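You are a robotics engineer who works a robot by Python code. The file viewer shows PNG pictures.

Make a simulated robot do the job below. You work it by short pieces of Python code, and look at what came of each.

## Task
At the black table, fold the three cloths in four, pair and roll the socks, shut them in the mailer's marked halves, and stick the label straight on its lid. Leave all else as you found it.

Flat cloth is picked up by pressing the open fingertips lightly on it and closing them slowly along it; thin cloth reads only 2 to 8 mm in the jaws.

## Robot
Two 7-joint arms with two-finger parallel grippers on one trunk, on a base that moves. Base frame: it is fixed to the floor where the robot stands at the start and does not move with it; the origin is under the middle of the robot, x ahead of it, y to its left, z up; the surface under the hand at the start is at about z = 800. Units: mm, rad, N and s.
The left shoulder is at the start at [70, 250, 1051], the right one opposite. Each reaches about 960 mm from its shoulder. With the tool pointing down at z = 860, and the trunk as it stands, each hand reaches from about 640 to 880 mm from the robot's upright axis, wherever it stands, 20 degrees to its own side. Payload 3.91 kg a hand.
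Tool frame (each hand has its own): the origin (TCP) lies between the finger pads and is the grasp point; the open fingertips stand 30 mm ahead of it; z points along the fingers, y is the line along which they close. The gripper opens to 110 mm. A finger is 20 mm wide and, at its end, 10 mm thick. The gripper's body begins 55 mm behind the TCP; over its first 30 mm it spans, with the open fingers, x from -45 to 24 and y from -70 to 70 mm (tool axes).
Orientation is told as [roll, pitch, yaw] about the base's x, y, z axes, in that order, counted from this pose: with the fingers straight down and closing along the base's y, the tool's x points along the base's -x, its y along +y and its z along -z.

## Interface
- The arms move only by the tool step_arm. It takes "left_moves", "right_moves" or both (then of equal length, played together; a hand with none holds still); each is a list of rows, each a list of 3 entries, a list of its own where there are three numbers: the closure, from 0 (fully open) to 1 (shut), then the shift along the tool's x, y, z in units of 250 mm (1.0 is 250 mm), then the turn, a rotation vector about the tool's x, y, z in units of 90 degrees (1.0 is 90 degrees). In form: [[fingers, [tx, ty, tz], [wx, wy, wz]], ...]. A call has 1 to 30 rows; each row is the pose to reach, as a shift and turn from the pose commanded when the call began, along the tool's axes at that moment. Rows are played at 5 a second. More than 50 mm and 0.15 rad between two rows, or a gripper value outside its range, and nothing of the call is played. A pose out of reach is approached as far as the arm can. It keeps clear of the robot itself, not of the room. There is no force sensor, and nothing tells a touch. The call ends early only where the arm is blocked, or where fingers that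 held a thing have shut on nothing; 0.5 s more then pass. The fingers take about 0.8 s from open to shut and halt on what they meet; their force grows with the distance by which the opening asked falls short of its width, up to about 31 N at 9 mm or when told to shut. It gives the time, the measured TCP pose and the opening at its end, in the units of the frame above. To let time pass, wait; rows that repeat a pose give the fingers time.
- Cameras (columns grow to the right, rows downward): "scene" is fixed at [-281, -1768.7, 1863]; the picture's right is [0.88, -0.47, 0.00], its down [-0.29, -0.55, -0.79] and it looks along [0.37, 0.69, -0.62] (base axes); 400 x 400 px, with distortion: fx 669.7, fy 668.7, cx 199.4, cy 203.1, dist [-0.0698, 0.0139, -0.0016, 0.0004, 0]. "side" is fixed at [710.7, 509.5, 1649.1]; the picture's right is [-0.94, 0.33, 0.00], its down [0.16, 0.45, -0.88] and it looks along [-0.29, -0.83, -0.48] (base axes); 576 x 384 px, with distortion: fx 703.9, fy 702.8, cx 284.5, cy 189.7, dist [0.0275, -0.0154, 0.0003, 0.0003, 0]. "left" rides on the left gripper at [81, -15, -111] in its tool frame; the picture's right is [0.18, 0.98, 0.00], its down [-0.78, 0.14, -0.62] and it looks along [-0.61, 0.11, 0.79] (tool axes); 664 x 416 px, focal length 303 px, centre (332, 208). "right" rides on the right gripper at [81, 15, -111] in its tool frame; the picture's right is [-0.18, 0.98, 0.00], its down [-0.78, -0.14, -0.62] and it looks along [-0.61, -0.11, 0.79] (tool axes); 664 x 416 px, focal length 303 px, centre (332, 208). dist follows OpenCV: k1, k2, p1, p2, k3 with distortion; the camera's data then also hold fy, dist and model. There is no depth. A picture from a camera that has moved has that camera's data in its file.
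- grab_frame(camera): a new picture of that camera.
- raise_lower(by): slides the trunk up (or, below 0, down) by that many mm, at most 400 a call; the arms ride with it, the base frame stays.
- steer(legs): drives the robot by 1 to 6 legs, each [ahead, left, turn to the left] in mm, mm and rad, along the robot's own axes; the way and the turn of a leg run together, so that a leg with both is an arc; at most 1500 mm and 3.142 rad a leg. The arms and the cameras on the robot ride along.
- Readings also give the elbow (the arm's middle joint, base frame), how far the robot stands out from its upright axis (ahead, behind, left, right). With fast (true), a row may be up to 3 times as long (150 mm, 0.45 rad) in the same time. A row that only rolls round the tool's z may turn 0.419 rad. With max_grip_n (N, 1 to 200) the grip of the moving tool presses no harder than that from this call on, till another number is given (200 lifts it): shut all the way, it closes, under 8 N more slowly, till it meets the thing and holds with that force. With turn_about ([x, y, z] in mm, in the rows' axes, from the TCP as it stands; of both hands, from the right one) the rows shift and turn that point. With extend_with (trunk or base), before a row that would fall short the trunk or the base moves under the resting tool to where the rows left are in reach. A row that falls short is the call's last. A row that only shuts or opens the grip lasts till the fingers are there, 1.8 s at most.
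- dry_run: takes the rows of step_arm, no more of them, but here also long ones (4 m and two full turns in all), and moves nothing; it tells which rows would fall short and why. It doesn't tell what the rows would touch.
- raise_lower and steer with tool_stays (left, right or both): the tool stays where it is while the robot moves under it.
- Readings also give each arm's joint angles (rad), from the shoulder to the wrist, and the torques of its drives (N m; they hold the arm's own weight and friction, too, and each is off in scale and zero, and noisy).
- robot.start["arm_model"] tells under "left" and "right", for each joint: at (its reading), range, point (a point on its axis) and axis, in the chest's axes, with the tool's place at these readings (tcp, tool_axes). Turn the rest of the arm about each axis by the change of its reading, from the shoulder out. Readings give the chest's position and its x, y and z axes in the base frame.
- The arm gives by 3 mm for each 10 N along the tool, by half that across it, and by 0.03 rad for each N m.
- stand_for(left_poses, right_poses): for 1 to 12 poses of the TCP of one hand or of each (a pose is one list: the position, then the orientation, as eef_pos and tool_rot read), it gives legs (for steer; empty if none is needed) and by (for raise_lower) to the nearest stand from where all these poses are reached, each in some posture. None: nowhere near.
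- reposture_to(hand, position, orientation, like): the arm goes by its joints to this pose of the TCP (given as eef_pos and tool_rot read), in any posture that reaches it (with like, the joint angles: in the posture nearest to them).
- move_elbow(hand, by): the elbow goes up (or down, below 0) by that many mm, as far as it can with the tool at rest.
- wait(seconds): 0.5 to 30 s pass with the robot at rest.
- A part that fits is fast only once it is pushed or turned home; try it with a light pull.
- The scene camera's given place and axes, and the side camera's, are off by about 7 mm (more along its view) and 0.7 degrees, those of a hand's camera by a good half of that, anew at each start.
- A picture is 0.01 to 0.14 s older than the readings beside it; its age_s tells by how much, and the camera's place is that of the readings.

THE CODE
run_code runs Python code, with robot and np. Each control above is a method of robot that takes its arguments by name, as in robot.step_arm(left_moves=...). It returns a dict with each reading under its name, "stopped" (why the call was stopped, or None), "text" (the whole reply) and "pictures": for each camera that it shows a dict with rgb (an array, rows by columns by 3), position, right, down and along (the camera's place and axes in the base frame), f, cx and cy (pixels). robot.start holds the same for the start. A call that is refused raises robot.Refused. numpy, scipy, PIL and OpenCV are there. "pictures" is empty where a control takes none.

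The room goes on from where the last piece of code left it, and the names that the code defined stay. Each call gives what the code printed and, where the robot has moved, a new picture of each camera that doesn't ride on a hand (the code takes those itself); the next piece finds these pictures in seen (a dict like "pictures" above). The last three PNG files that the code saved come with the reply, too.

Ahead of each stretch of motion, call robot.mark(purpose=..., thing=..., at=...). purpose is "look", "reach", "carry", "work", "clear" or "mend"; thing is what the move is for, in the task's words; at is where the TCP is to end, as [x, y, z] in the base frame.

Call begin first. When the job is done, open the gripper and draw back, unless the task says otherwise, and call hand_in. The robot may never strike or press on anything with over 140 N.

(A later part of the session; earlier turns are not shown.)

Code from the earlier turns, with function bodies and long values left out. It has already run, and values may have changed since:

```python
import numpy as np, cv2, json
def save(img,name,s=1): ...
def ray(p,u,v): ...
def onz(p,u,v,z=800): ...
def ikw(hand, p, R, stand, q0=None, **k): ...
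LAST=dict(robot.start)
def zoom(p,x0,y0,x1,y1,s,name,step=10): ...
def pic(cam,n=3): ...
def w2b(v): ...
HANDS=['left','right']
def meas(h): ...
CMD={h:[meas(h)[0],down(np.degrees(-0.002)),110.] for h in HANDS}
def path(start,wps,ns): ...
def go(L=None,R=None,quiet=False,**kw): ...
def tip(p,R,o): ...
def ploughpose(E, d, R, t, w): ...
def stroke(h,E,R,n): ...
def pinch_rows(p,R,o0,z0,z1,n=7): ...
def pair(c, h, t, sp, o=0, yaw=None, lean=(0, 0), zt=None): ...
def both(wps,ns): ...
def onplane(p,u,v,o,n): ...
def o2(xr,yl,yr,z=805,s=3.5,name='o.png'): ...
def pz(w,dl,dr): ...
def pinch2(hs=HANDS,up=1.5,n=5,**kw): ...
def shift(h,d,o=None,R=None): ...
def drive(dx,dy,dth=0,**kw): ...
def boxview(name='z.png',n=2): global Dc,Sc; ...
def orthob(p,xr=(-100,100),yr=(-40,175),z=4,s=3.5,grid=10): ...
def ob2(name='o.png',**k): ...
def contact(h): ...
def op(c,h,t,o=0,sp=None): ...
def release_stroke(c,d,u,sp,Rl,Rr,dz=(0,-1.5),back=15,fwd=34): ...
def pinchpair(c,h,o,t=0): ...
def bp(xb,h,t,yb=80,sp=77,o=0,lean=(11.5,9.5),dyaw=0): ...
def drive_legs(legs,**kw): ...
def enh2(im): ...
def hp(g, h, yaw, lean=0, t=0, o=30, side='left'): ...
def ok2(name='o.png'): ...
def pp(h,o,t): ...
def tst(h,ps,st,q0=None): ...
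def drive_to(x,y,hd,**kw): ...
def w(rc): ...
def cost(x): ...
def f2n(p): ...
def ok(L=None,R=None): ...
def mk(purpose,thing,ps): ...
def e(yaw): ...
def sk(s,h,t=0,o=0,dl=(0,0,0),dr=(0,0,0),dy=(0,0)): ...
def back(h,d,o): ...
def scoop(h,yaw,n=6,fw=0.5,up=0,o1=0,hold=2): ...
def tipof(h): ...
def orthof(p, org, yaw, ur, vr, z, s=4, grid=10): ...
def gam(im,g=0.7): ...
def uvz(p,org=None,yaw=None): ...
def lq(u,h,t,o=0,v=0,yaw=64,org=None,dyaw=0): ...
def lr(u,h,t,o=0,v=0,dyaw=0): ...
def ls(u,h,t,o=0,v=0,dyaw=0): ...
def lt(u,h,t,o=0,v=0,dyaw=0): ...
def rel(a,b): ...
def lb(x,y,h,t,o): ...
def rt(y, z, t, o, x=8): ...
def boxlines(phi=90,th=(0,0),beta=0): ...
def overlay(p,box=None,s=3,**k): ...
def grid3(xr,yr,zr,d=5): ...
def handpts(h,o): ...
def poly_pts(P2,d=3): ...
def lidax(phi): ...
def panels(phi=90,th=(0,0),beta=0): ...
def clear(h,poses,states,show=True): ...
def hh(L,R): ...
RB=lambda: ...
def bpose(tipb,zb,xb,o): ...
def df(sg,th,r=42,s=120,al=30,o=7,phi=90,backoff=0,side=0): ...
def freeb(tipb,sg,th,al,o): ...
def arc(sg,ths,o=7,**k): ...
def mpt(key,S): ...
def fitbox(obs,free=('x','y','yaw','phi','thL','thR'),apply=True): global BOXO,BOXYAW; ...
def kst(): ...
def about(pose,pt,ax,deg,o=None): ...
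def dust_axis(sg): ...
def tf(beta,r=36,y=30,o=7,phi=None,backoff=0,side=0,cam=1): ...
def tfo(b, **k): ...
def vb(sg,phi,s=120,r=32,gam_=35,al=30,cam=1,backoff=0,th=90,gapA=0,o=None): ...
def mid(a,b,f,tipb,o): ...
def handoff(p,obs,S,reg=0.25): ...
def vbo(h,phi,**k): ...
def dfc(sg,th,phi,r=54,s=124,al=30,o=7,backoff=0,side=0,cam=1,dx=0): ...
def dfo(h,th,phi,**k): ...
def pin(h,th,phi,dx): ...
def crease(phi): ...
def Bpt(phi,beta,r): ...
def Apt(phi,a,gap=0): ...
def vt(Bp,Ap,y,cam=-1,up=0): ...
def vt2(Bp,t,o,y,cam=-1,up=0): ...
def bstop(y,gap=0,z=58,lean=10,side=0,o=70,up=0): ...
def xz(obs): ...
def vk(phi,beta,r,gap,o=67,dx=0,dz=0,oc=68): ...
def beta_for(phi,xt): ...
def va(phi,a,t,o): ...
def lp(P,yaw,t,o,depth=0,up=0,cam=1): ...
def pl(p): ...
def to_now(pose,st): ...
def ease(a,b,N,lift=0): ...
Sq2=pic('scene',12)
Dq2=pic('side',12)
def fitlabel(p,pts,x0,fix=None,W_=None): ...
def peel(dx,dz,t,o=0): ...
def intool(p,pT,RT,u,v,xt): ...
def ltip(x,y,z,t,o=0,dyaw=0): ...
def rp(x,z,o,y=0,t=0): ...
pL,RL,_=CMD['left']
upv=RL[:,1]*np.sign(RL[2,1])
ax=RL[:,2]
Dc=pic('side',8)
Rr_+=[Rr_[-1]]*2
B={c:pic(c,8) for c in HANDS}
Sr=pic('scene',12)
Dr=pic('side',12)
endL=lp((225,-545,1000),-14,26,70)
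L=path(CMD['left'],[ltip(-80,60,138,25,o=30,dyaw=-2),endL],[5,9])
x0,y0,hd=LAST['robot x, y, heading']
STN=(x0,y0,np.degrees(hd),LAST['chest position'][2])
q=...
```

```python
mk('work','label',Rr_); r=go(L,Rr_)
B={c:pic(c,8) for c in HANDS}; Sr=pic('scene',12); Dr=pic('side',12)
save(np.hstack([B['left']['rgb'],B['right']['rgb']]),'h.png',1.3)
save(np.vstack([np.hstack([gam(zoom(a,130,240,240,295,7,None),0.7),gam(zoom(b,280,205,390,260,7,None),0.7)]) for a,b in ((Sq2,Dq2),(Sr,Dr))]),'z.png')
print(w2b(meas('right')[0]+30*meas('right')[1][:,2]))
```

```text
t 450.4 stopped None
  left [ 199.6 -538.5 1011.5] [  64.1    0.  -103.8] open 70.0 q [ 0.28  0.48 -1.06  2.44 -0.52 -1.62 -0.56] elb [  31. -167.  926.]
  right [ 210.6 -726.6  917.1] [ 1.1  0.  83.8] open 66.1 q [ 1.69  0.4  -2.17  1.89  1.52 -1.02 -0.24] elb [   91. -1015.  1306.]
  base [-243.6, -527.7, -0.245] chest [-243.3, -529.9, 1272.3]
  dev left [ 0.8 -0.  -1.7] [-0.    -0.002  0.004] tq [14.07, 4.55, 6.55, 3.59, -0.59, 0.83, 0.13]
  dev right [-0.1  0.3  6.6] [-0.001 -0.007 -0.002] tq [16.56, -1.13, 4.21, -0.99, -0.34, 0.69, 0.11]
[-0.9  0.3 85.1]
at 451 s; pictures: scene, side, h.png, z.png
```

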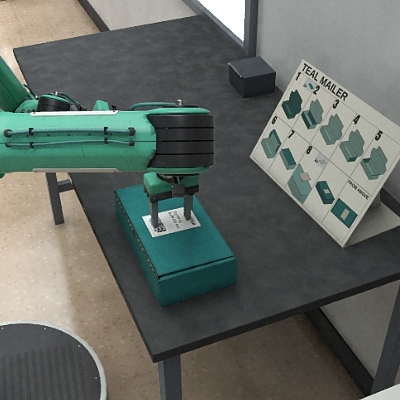

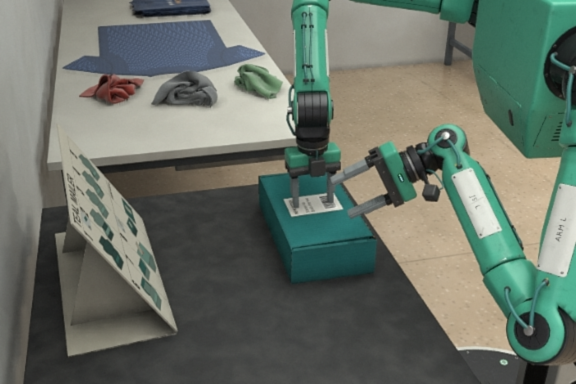

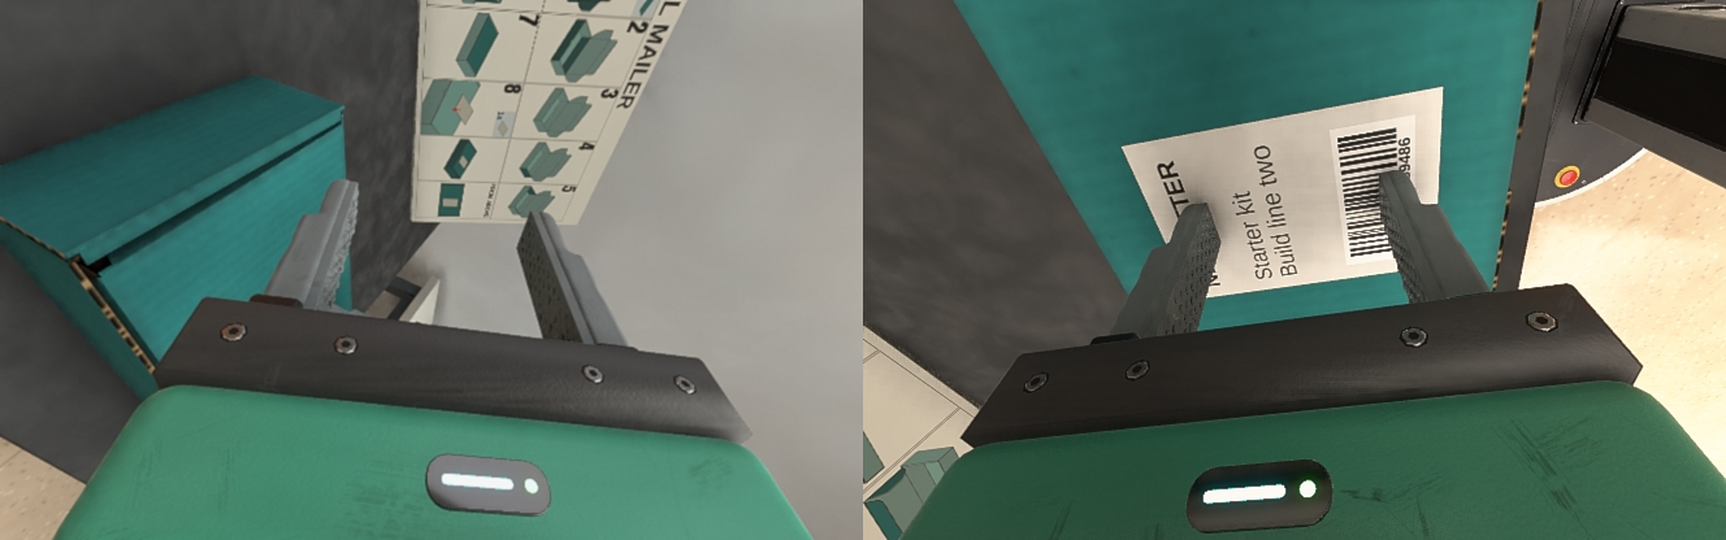

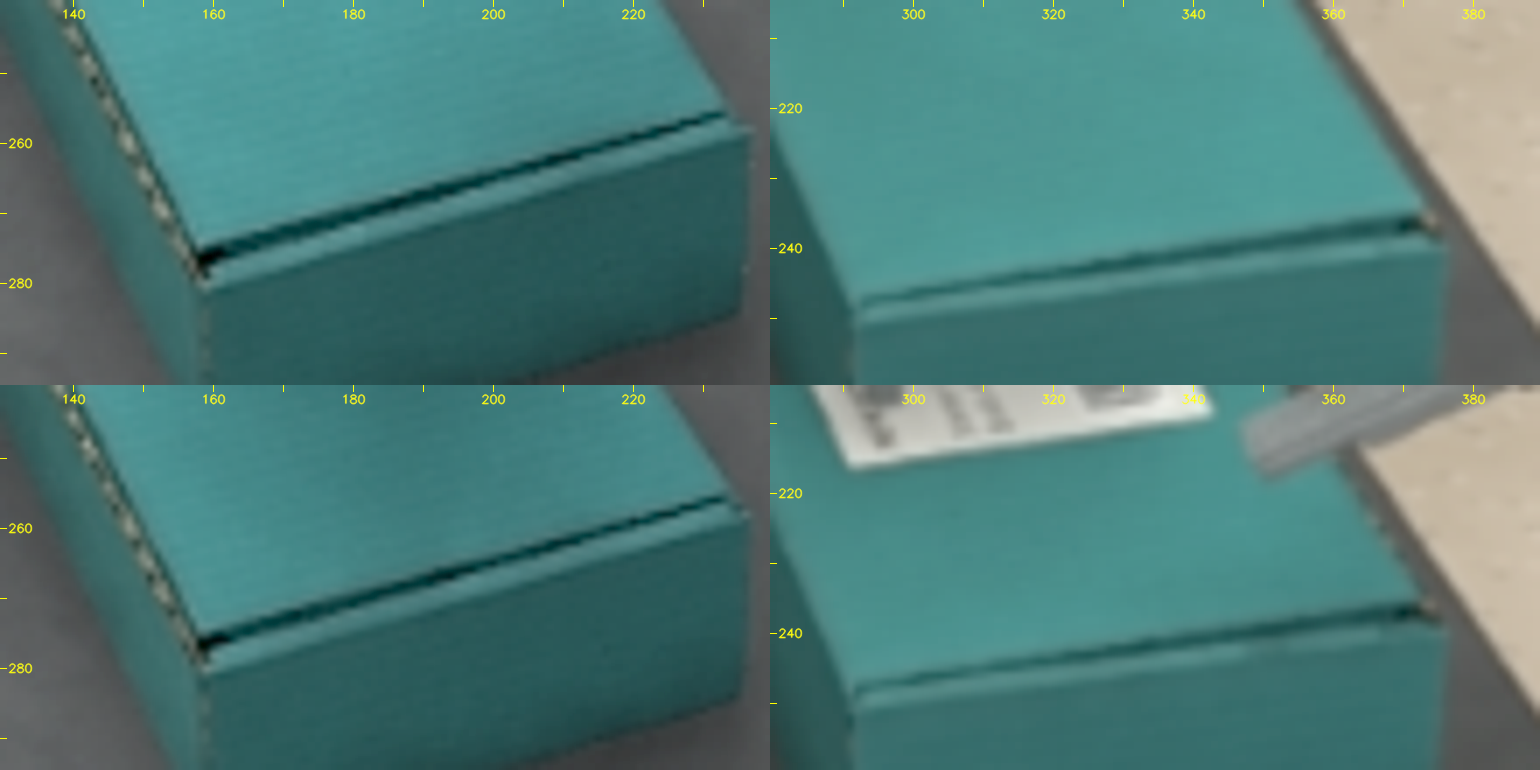

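```python
BLp=pic('left',12)
save(gam(zoom(BLp,20,50,290,300,4.4,None),0.65),'h.png'); print(w2b(BLp['position']))
```

```text
[-127.7  282.3  242.1]
at 451 s; pictures: h.png
```

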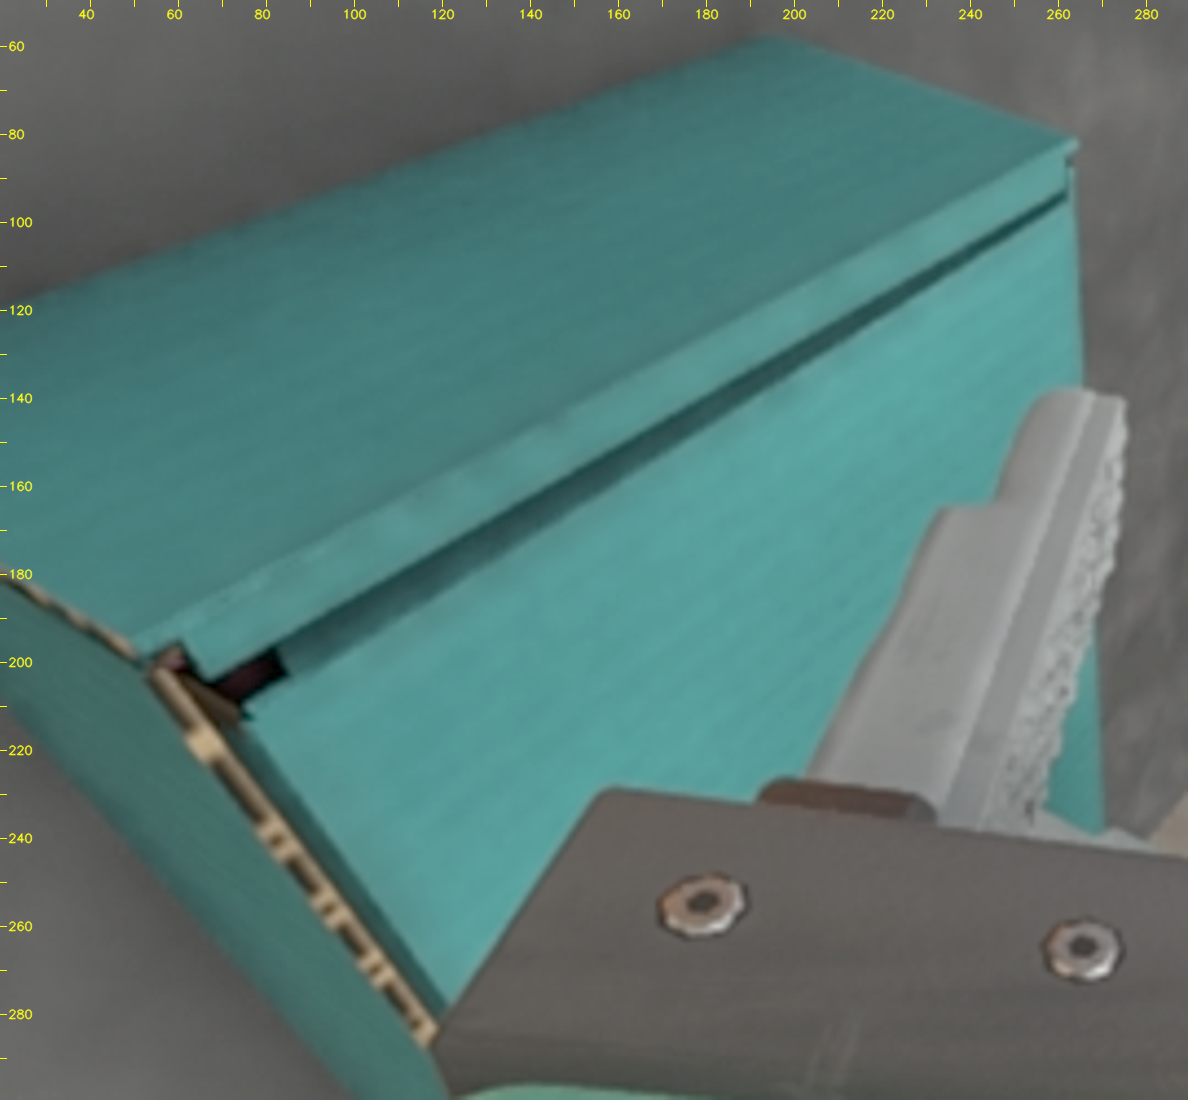

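```python
def aty(p,u,v,y):
    c=w2b(p['position']); dr=RB().T@ray(p,u,v); return (c+dr*(y-c[1])/dr[1]).round(1)
r1=w2b(onz(BLp,84,196,881)); r2=w2b(onz(BLp,258,94.3,881)); print(r1,r2)
for (u,v),rr in (((92,202),r1),((258,97.2),r2)): print(aty(BLp,u,v,rr[1]-1.5))
```

```text
[-75.4 154.9  79. ] [ 78.9 157.1  79. ]
[-75.4 153.4  84.5]
[ 77.  155.6  80.4]
at 451 s; pictures: none, as the robot has not moved
```

```python
Rr_=path(CMD['right'],[rp(-1,75.5,66,t=2.0)],[3]); Rr_+=[Rr_[-1]]
if ok(None,Rr_):
    mk('work',"mailer's lid",Rr_); r=go(None,Rr_)
print(w2b(meas('right')[0]+30*meas('right')[1][:,2]))
BLq=pic('left',12)
save(np.hstack([gam(zoom(a,40,165,130,255,9,None),0.65) for a in (BLp,BLq)]),'h.png')
```

```text
R 4 (np.float64(1.2), np.float64(0.02))
every row is in reach
t 452.0 stopped None
  left [ 199.7 -538.6 1011.5] [  64.1    0.  -103.8] open 70.0 q [ 0.28  0.48 -1.06  2.44 -0.52 -1.62 -0.56] elb [  31. -167.  926.]
  right [ 209.5 -726.3  916.9] [-1.   0.1 83.9] open 66.0 q [ 1.7   0.4  -2.18  1.92  1.46 -1.   -0.19] elb [   91. -1016.  1308.]
  base [-243.5, -527.8, -0.245] chest [-243.1, -530.0, 1272.4]
  dev left [ 0.9 -0.1 -1.7] [-0.    -0.002  0.004] tq [12.88, 6.04, 5.89, 3.7, -0.65, 0.76, 0.09]
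  dev right [0.7 0.4 9.4] [-0.     0.018 -0.001] tq [12.83, -2.8, 2.44, 0.39, -0.13, 0.86, 0.16]
[-0.9  0.4 84.9]
at 452 s; pictures: scene, side, h.png
```

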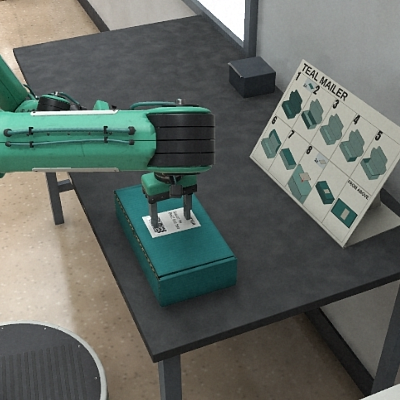

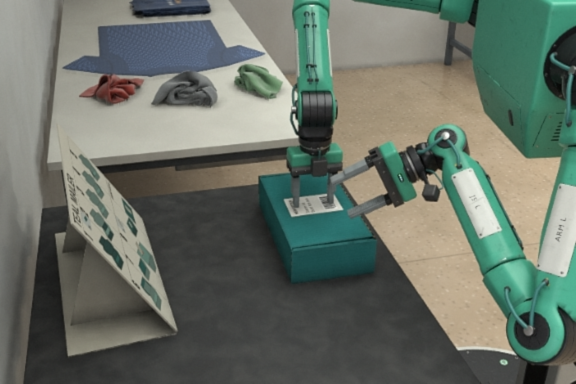

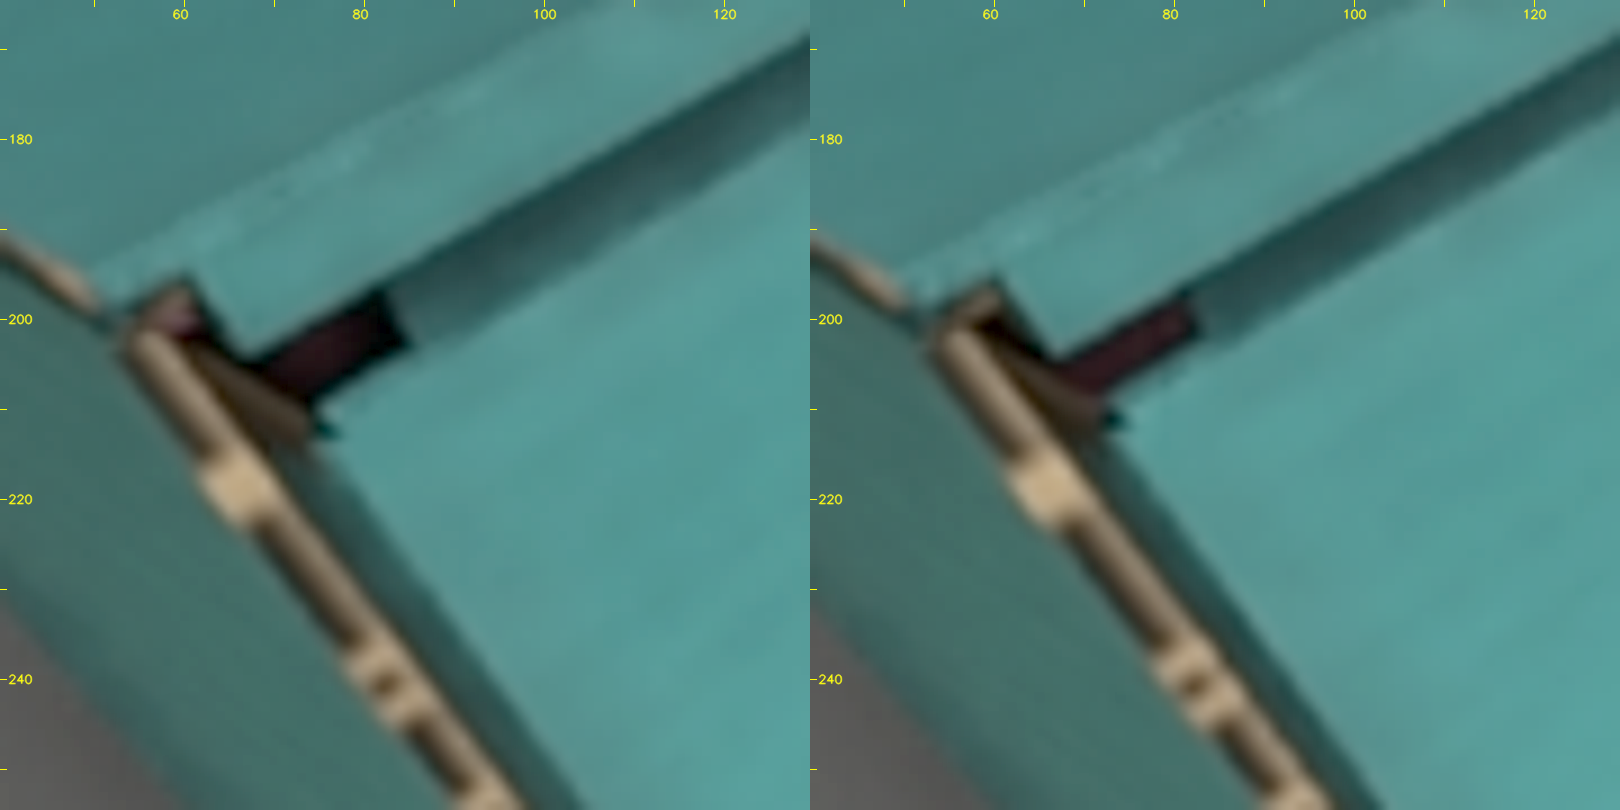

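```python
Rr_=path(CMD['right'],[rp(-1,90,66,t=0),rp(-3,125,72,y=-14),rp(-5,205,85,y=-75)],[3,3,6])
if ok(None,Rr_):
    mk('clear',"mailer's lid",Rr_); r=go(None,Rr_)
BLr=pic('left',12); BRr=pic('right',12); Sf=pic('scene',12); Df=pic('side',12)
save(np.hstack([gam(zoom(a,40,165,130,255,6,None),0.65) for a in (BLp,BLq,BLr)]),'h.png')
save(np.hstack([orthob(BRr,(-110,110),(-180,180),z=83,s=2.4,grid=20),orthob(Df,(-110,110),(-180,180),z=83,s=2.4,grid=20)]),'z.png')
r1=w2b(onz(BLr,84,196,881)); print(r1)
```

```text
R 12 (np.float64(19.5), np.float64(0.012))
every row is in reach
t 455.0 stopped None
  left [ 200.1 -539.  1011.4] [  64.     0.  -103.8] open 70.0 q [ 0.28  0.48 -1.06  2.45 -0.52 -1.62 -0.56] elb [  31. -168.  926.]
  right [ 197.7 -800.5 1037. ] [ 0.  -0.1 84. ] open 83.3 q [ 1.92  0.65 -2.12  2.05  1.68 -1.15 -0.41] elb [   11. -1085.  1377.]
  base [-243.6, -527.7, -0.245] chest [-241.8, -530.9, 1272.0]
  dev left [ 1.3 -0.5 -1.8] [0.    0.    0.004] tq [13.68, 5.03, 6.47, 3.55, -0.65, 0.71, 0.09]
  dev right [-0.3  0.4  0. ] [ 0.002 -0.     0.001] tq [20.1, -2.6, 8.63, -1.99, -0.05, -0.18, 0.14]
[-75.1 154.6  79. ]
at 455 s; pictures: scene, side, h.png, z.png
```

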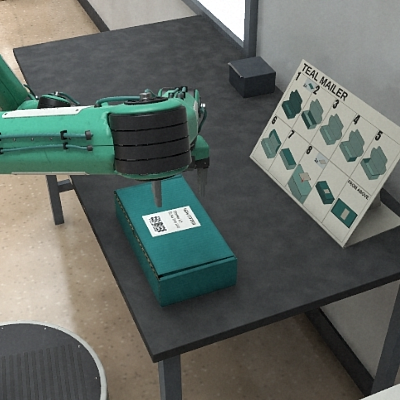

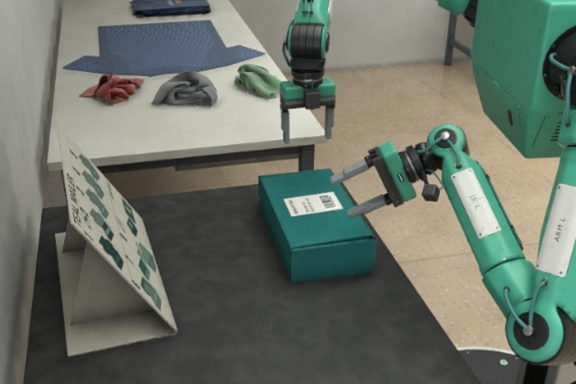

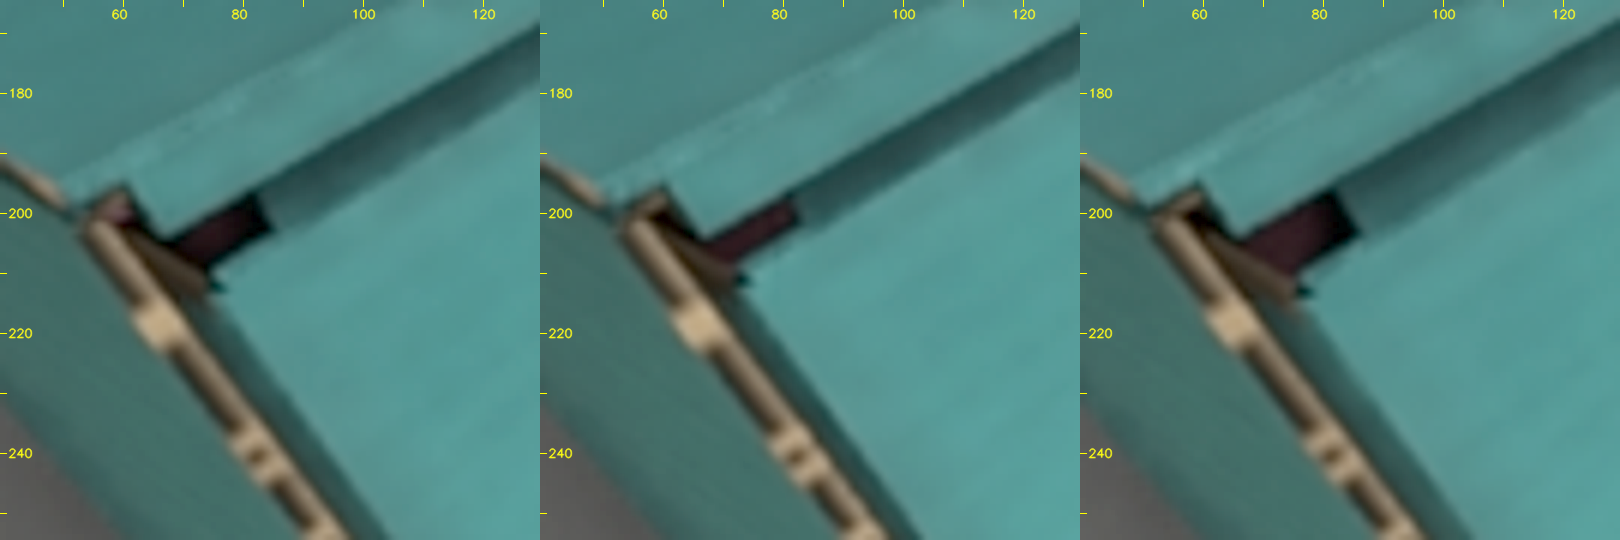

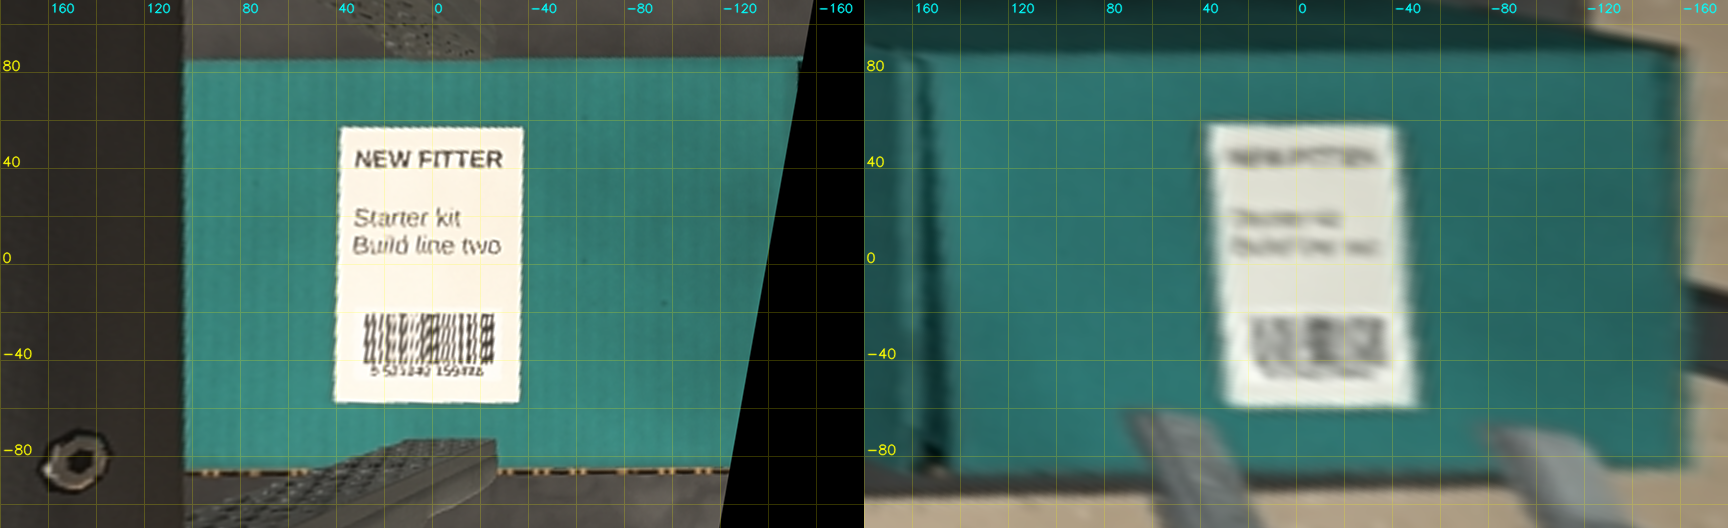

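```python
P0=robot.start['pictures']
a=np.hstack([P0['scene']['rgb'],Sf['rgb']]); b=np.hstack([P0['side']['rgb'],Df['rgb']])
save(a,'h.png',2); save(b,'z.png',1.5)
print(aty(BLr,92,203.5,153.2),aty(BLr,258,97,155.6))
for k,uv in (('FL',None),): pass
```

```text
[-76.  153.2  85.7] [ 76.8 155.6  80.5]
at 455 s; pictures: h.png, z.png
```

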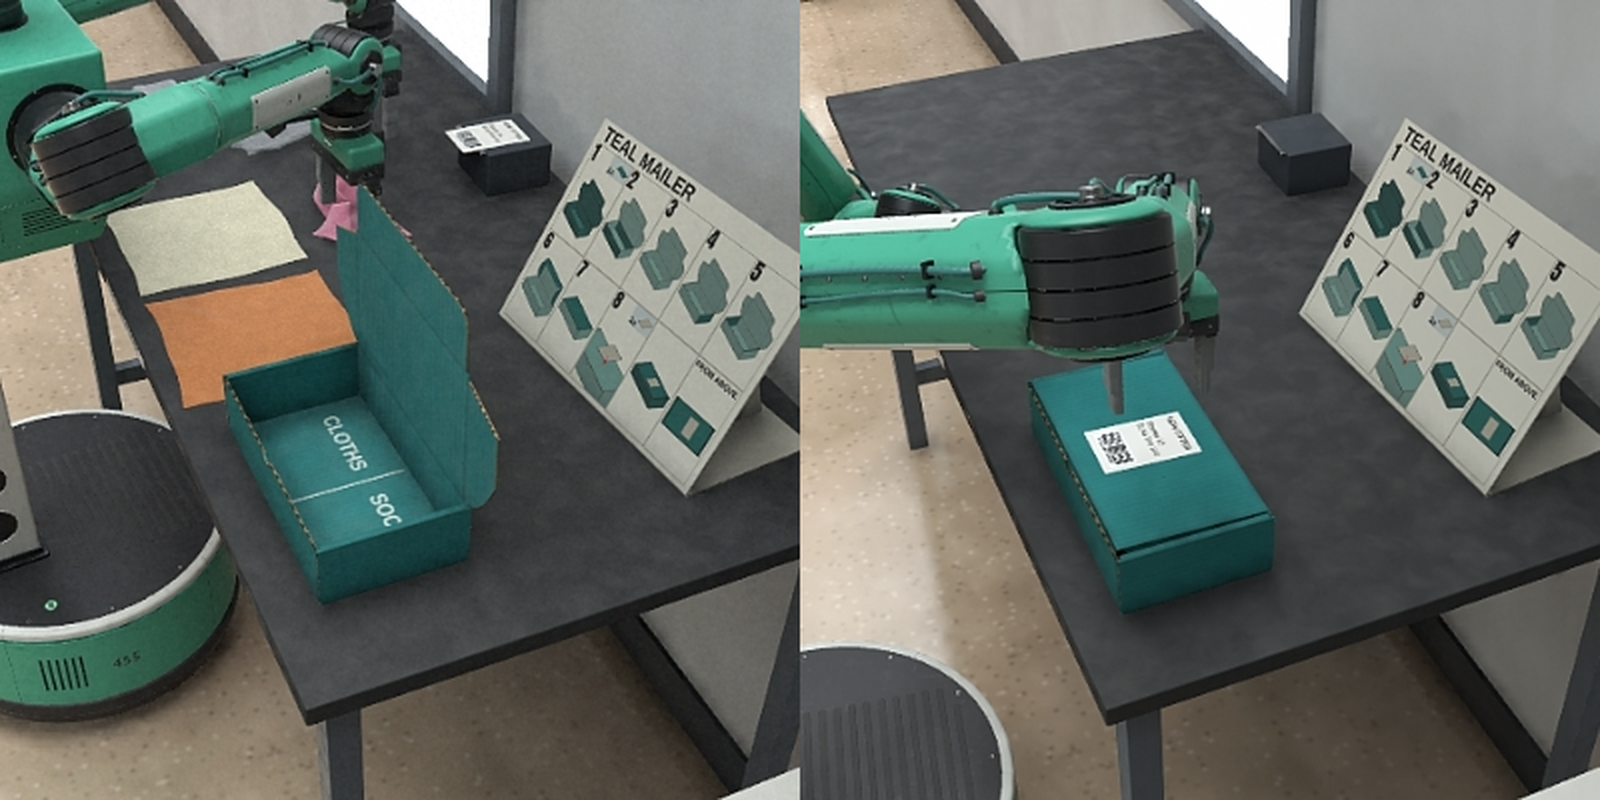

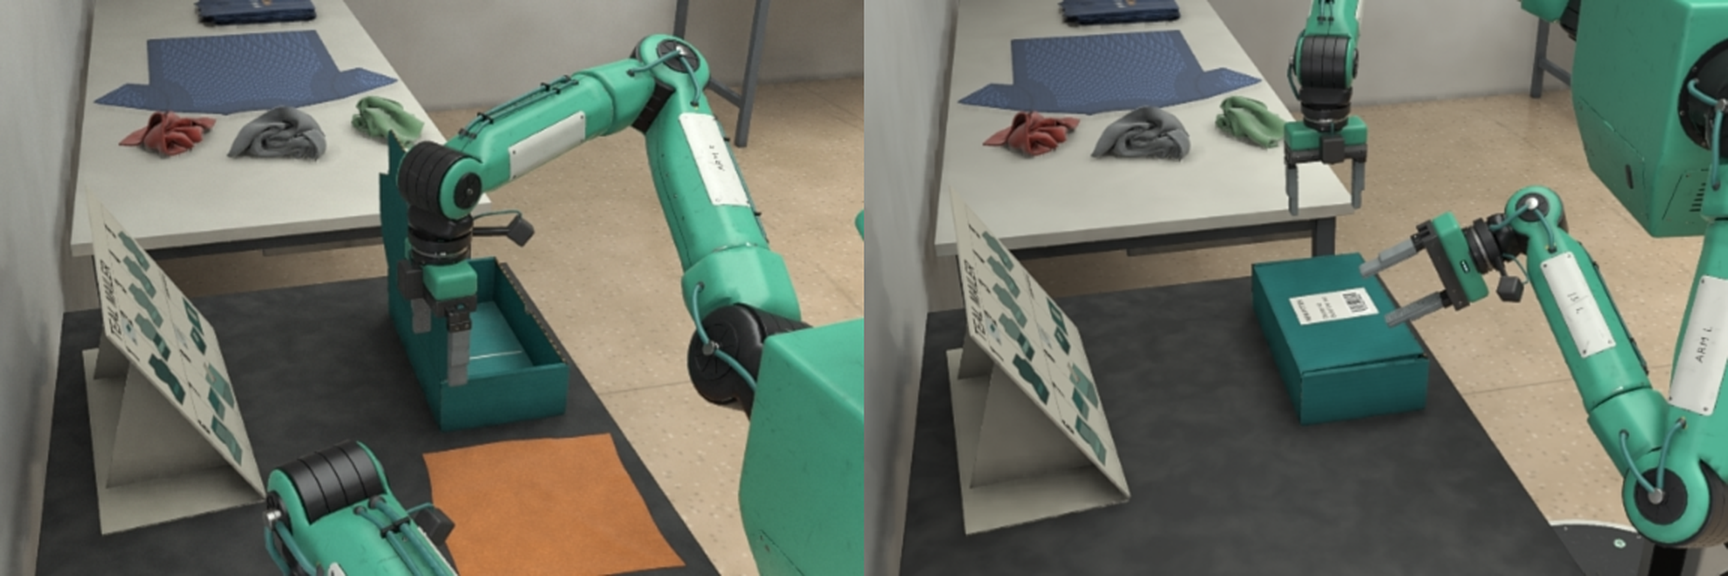

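Request:
hand_in()

```text
Handed in.
```

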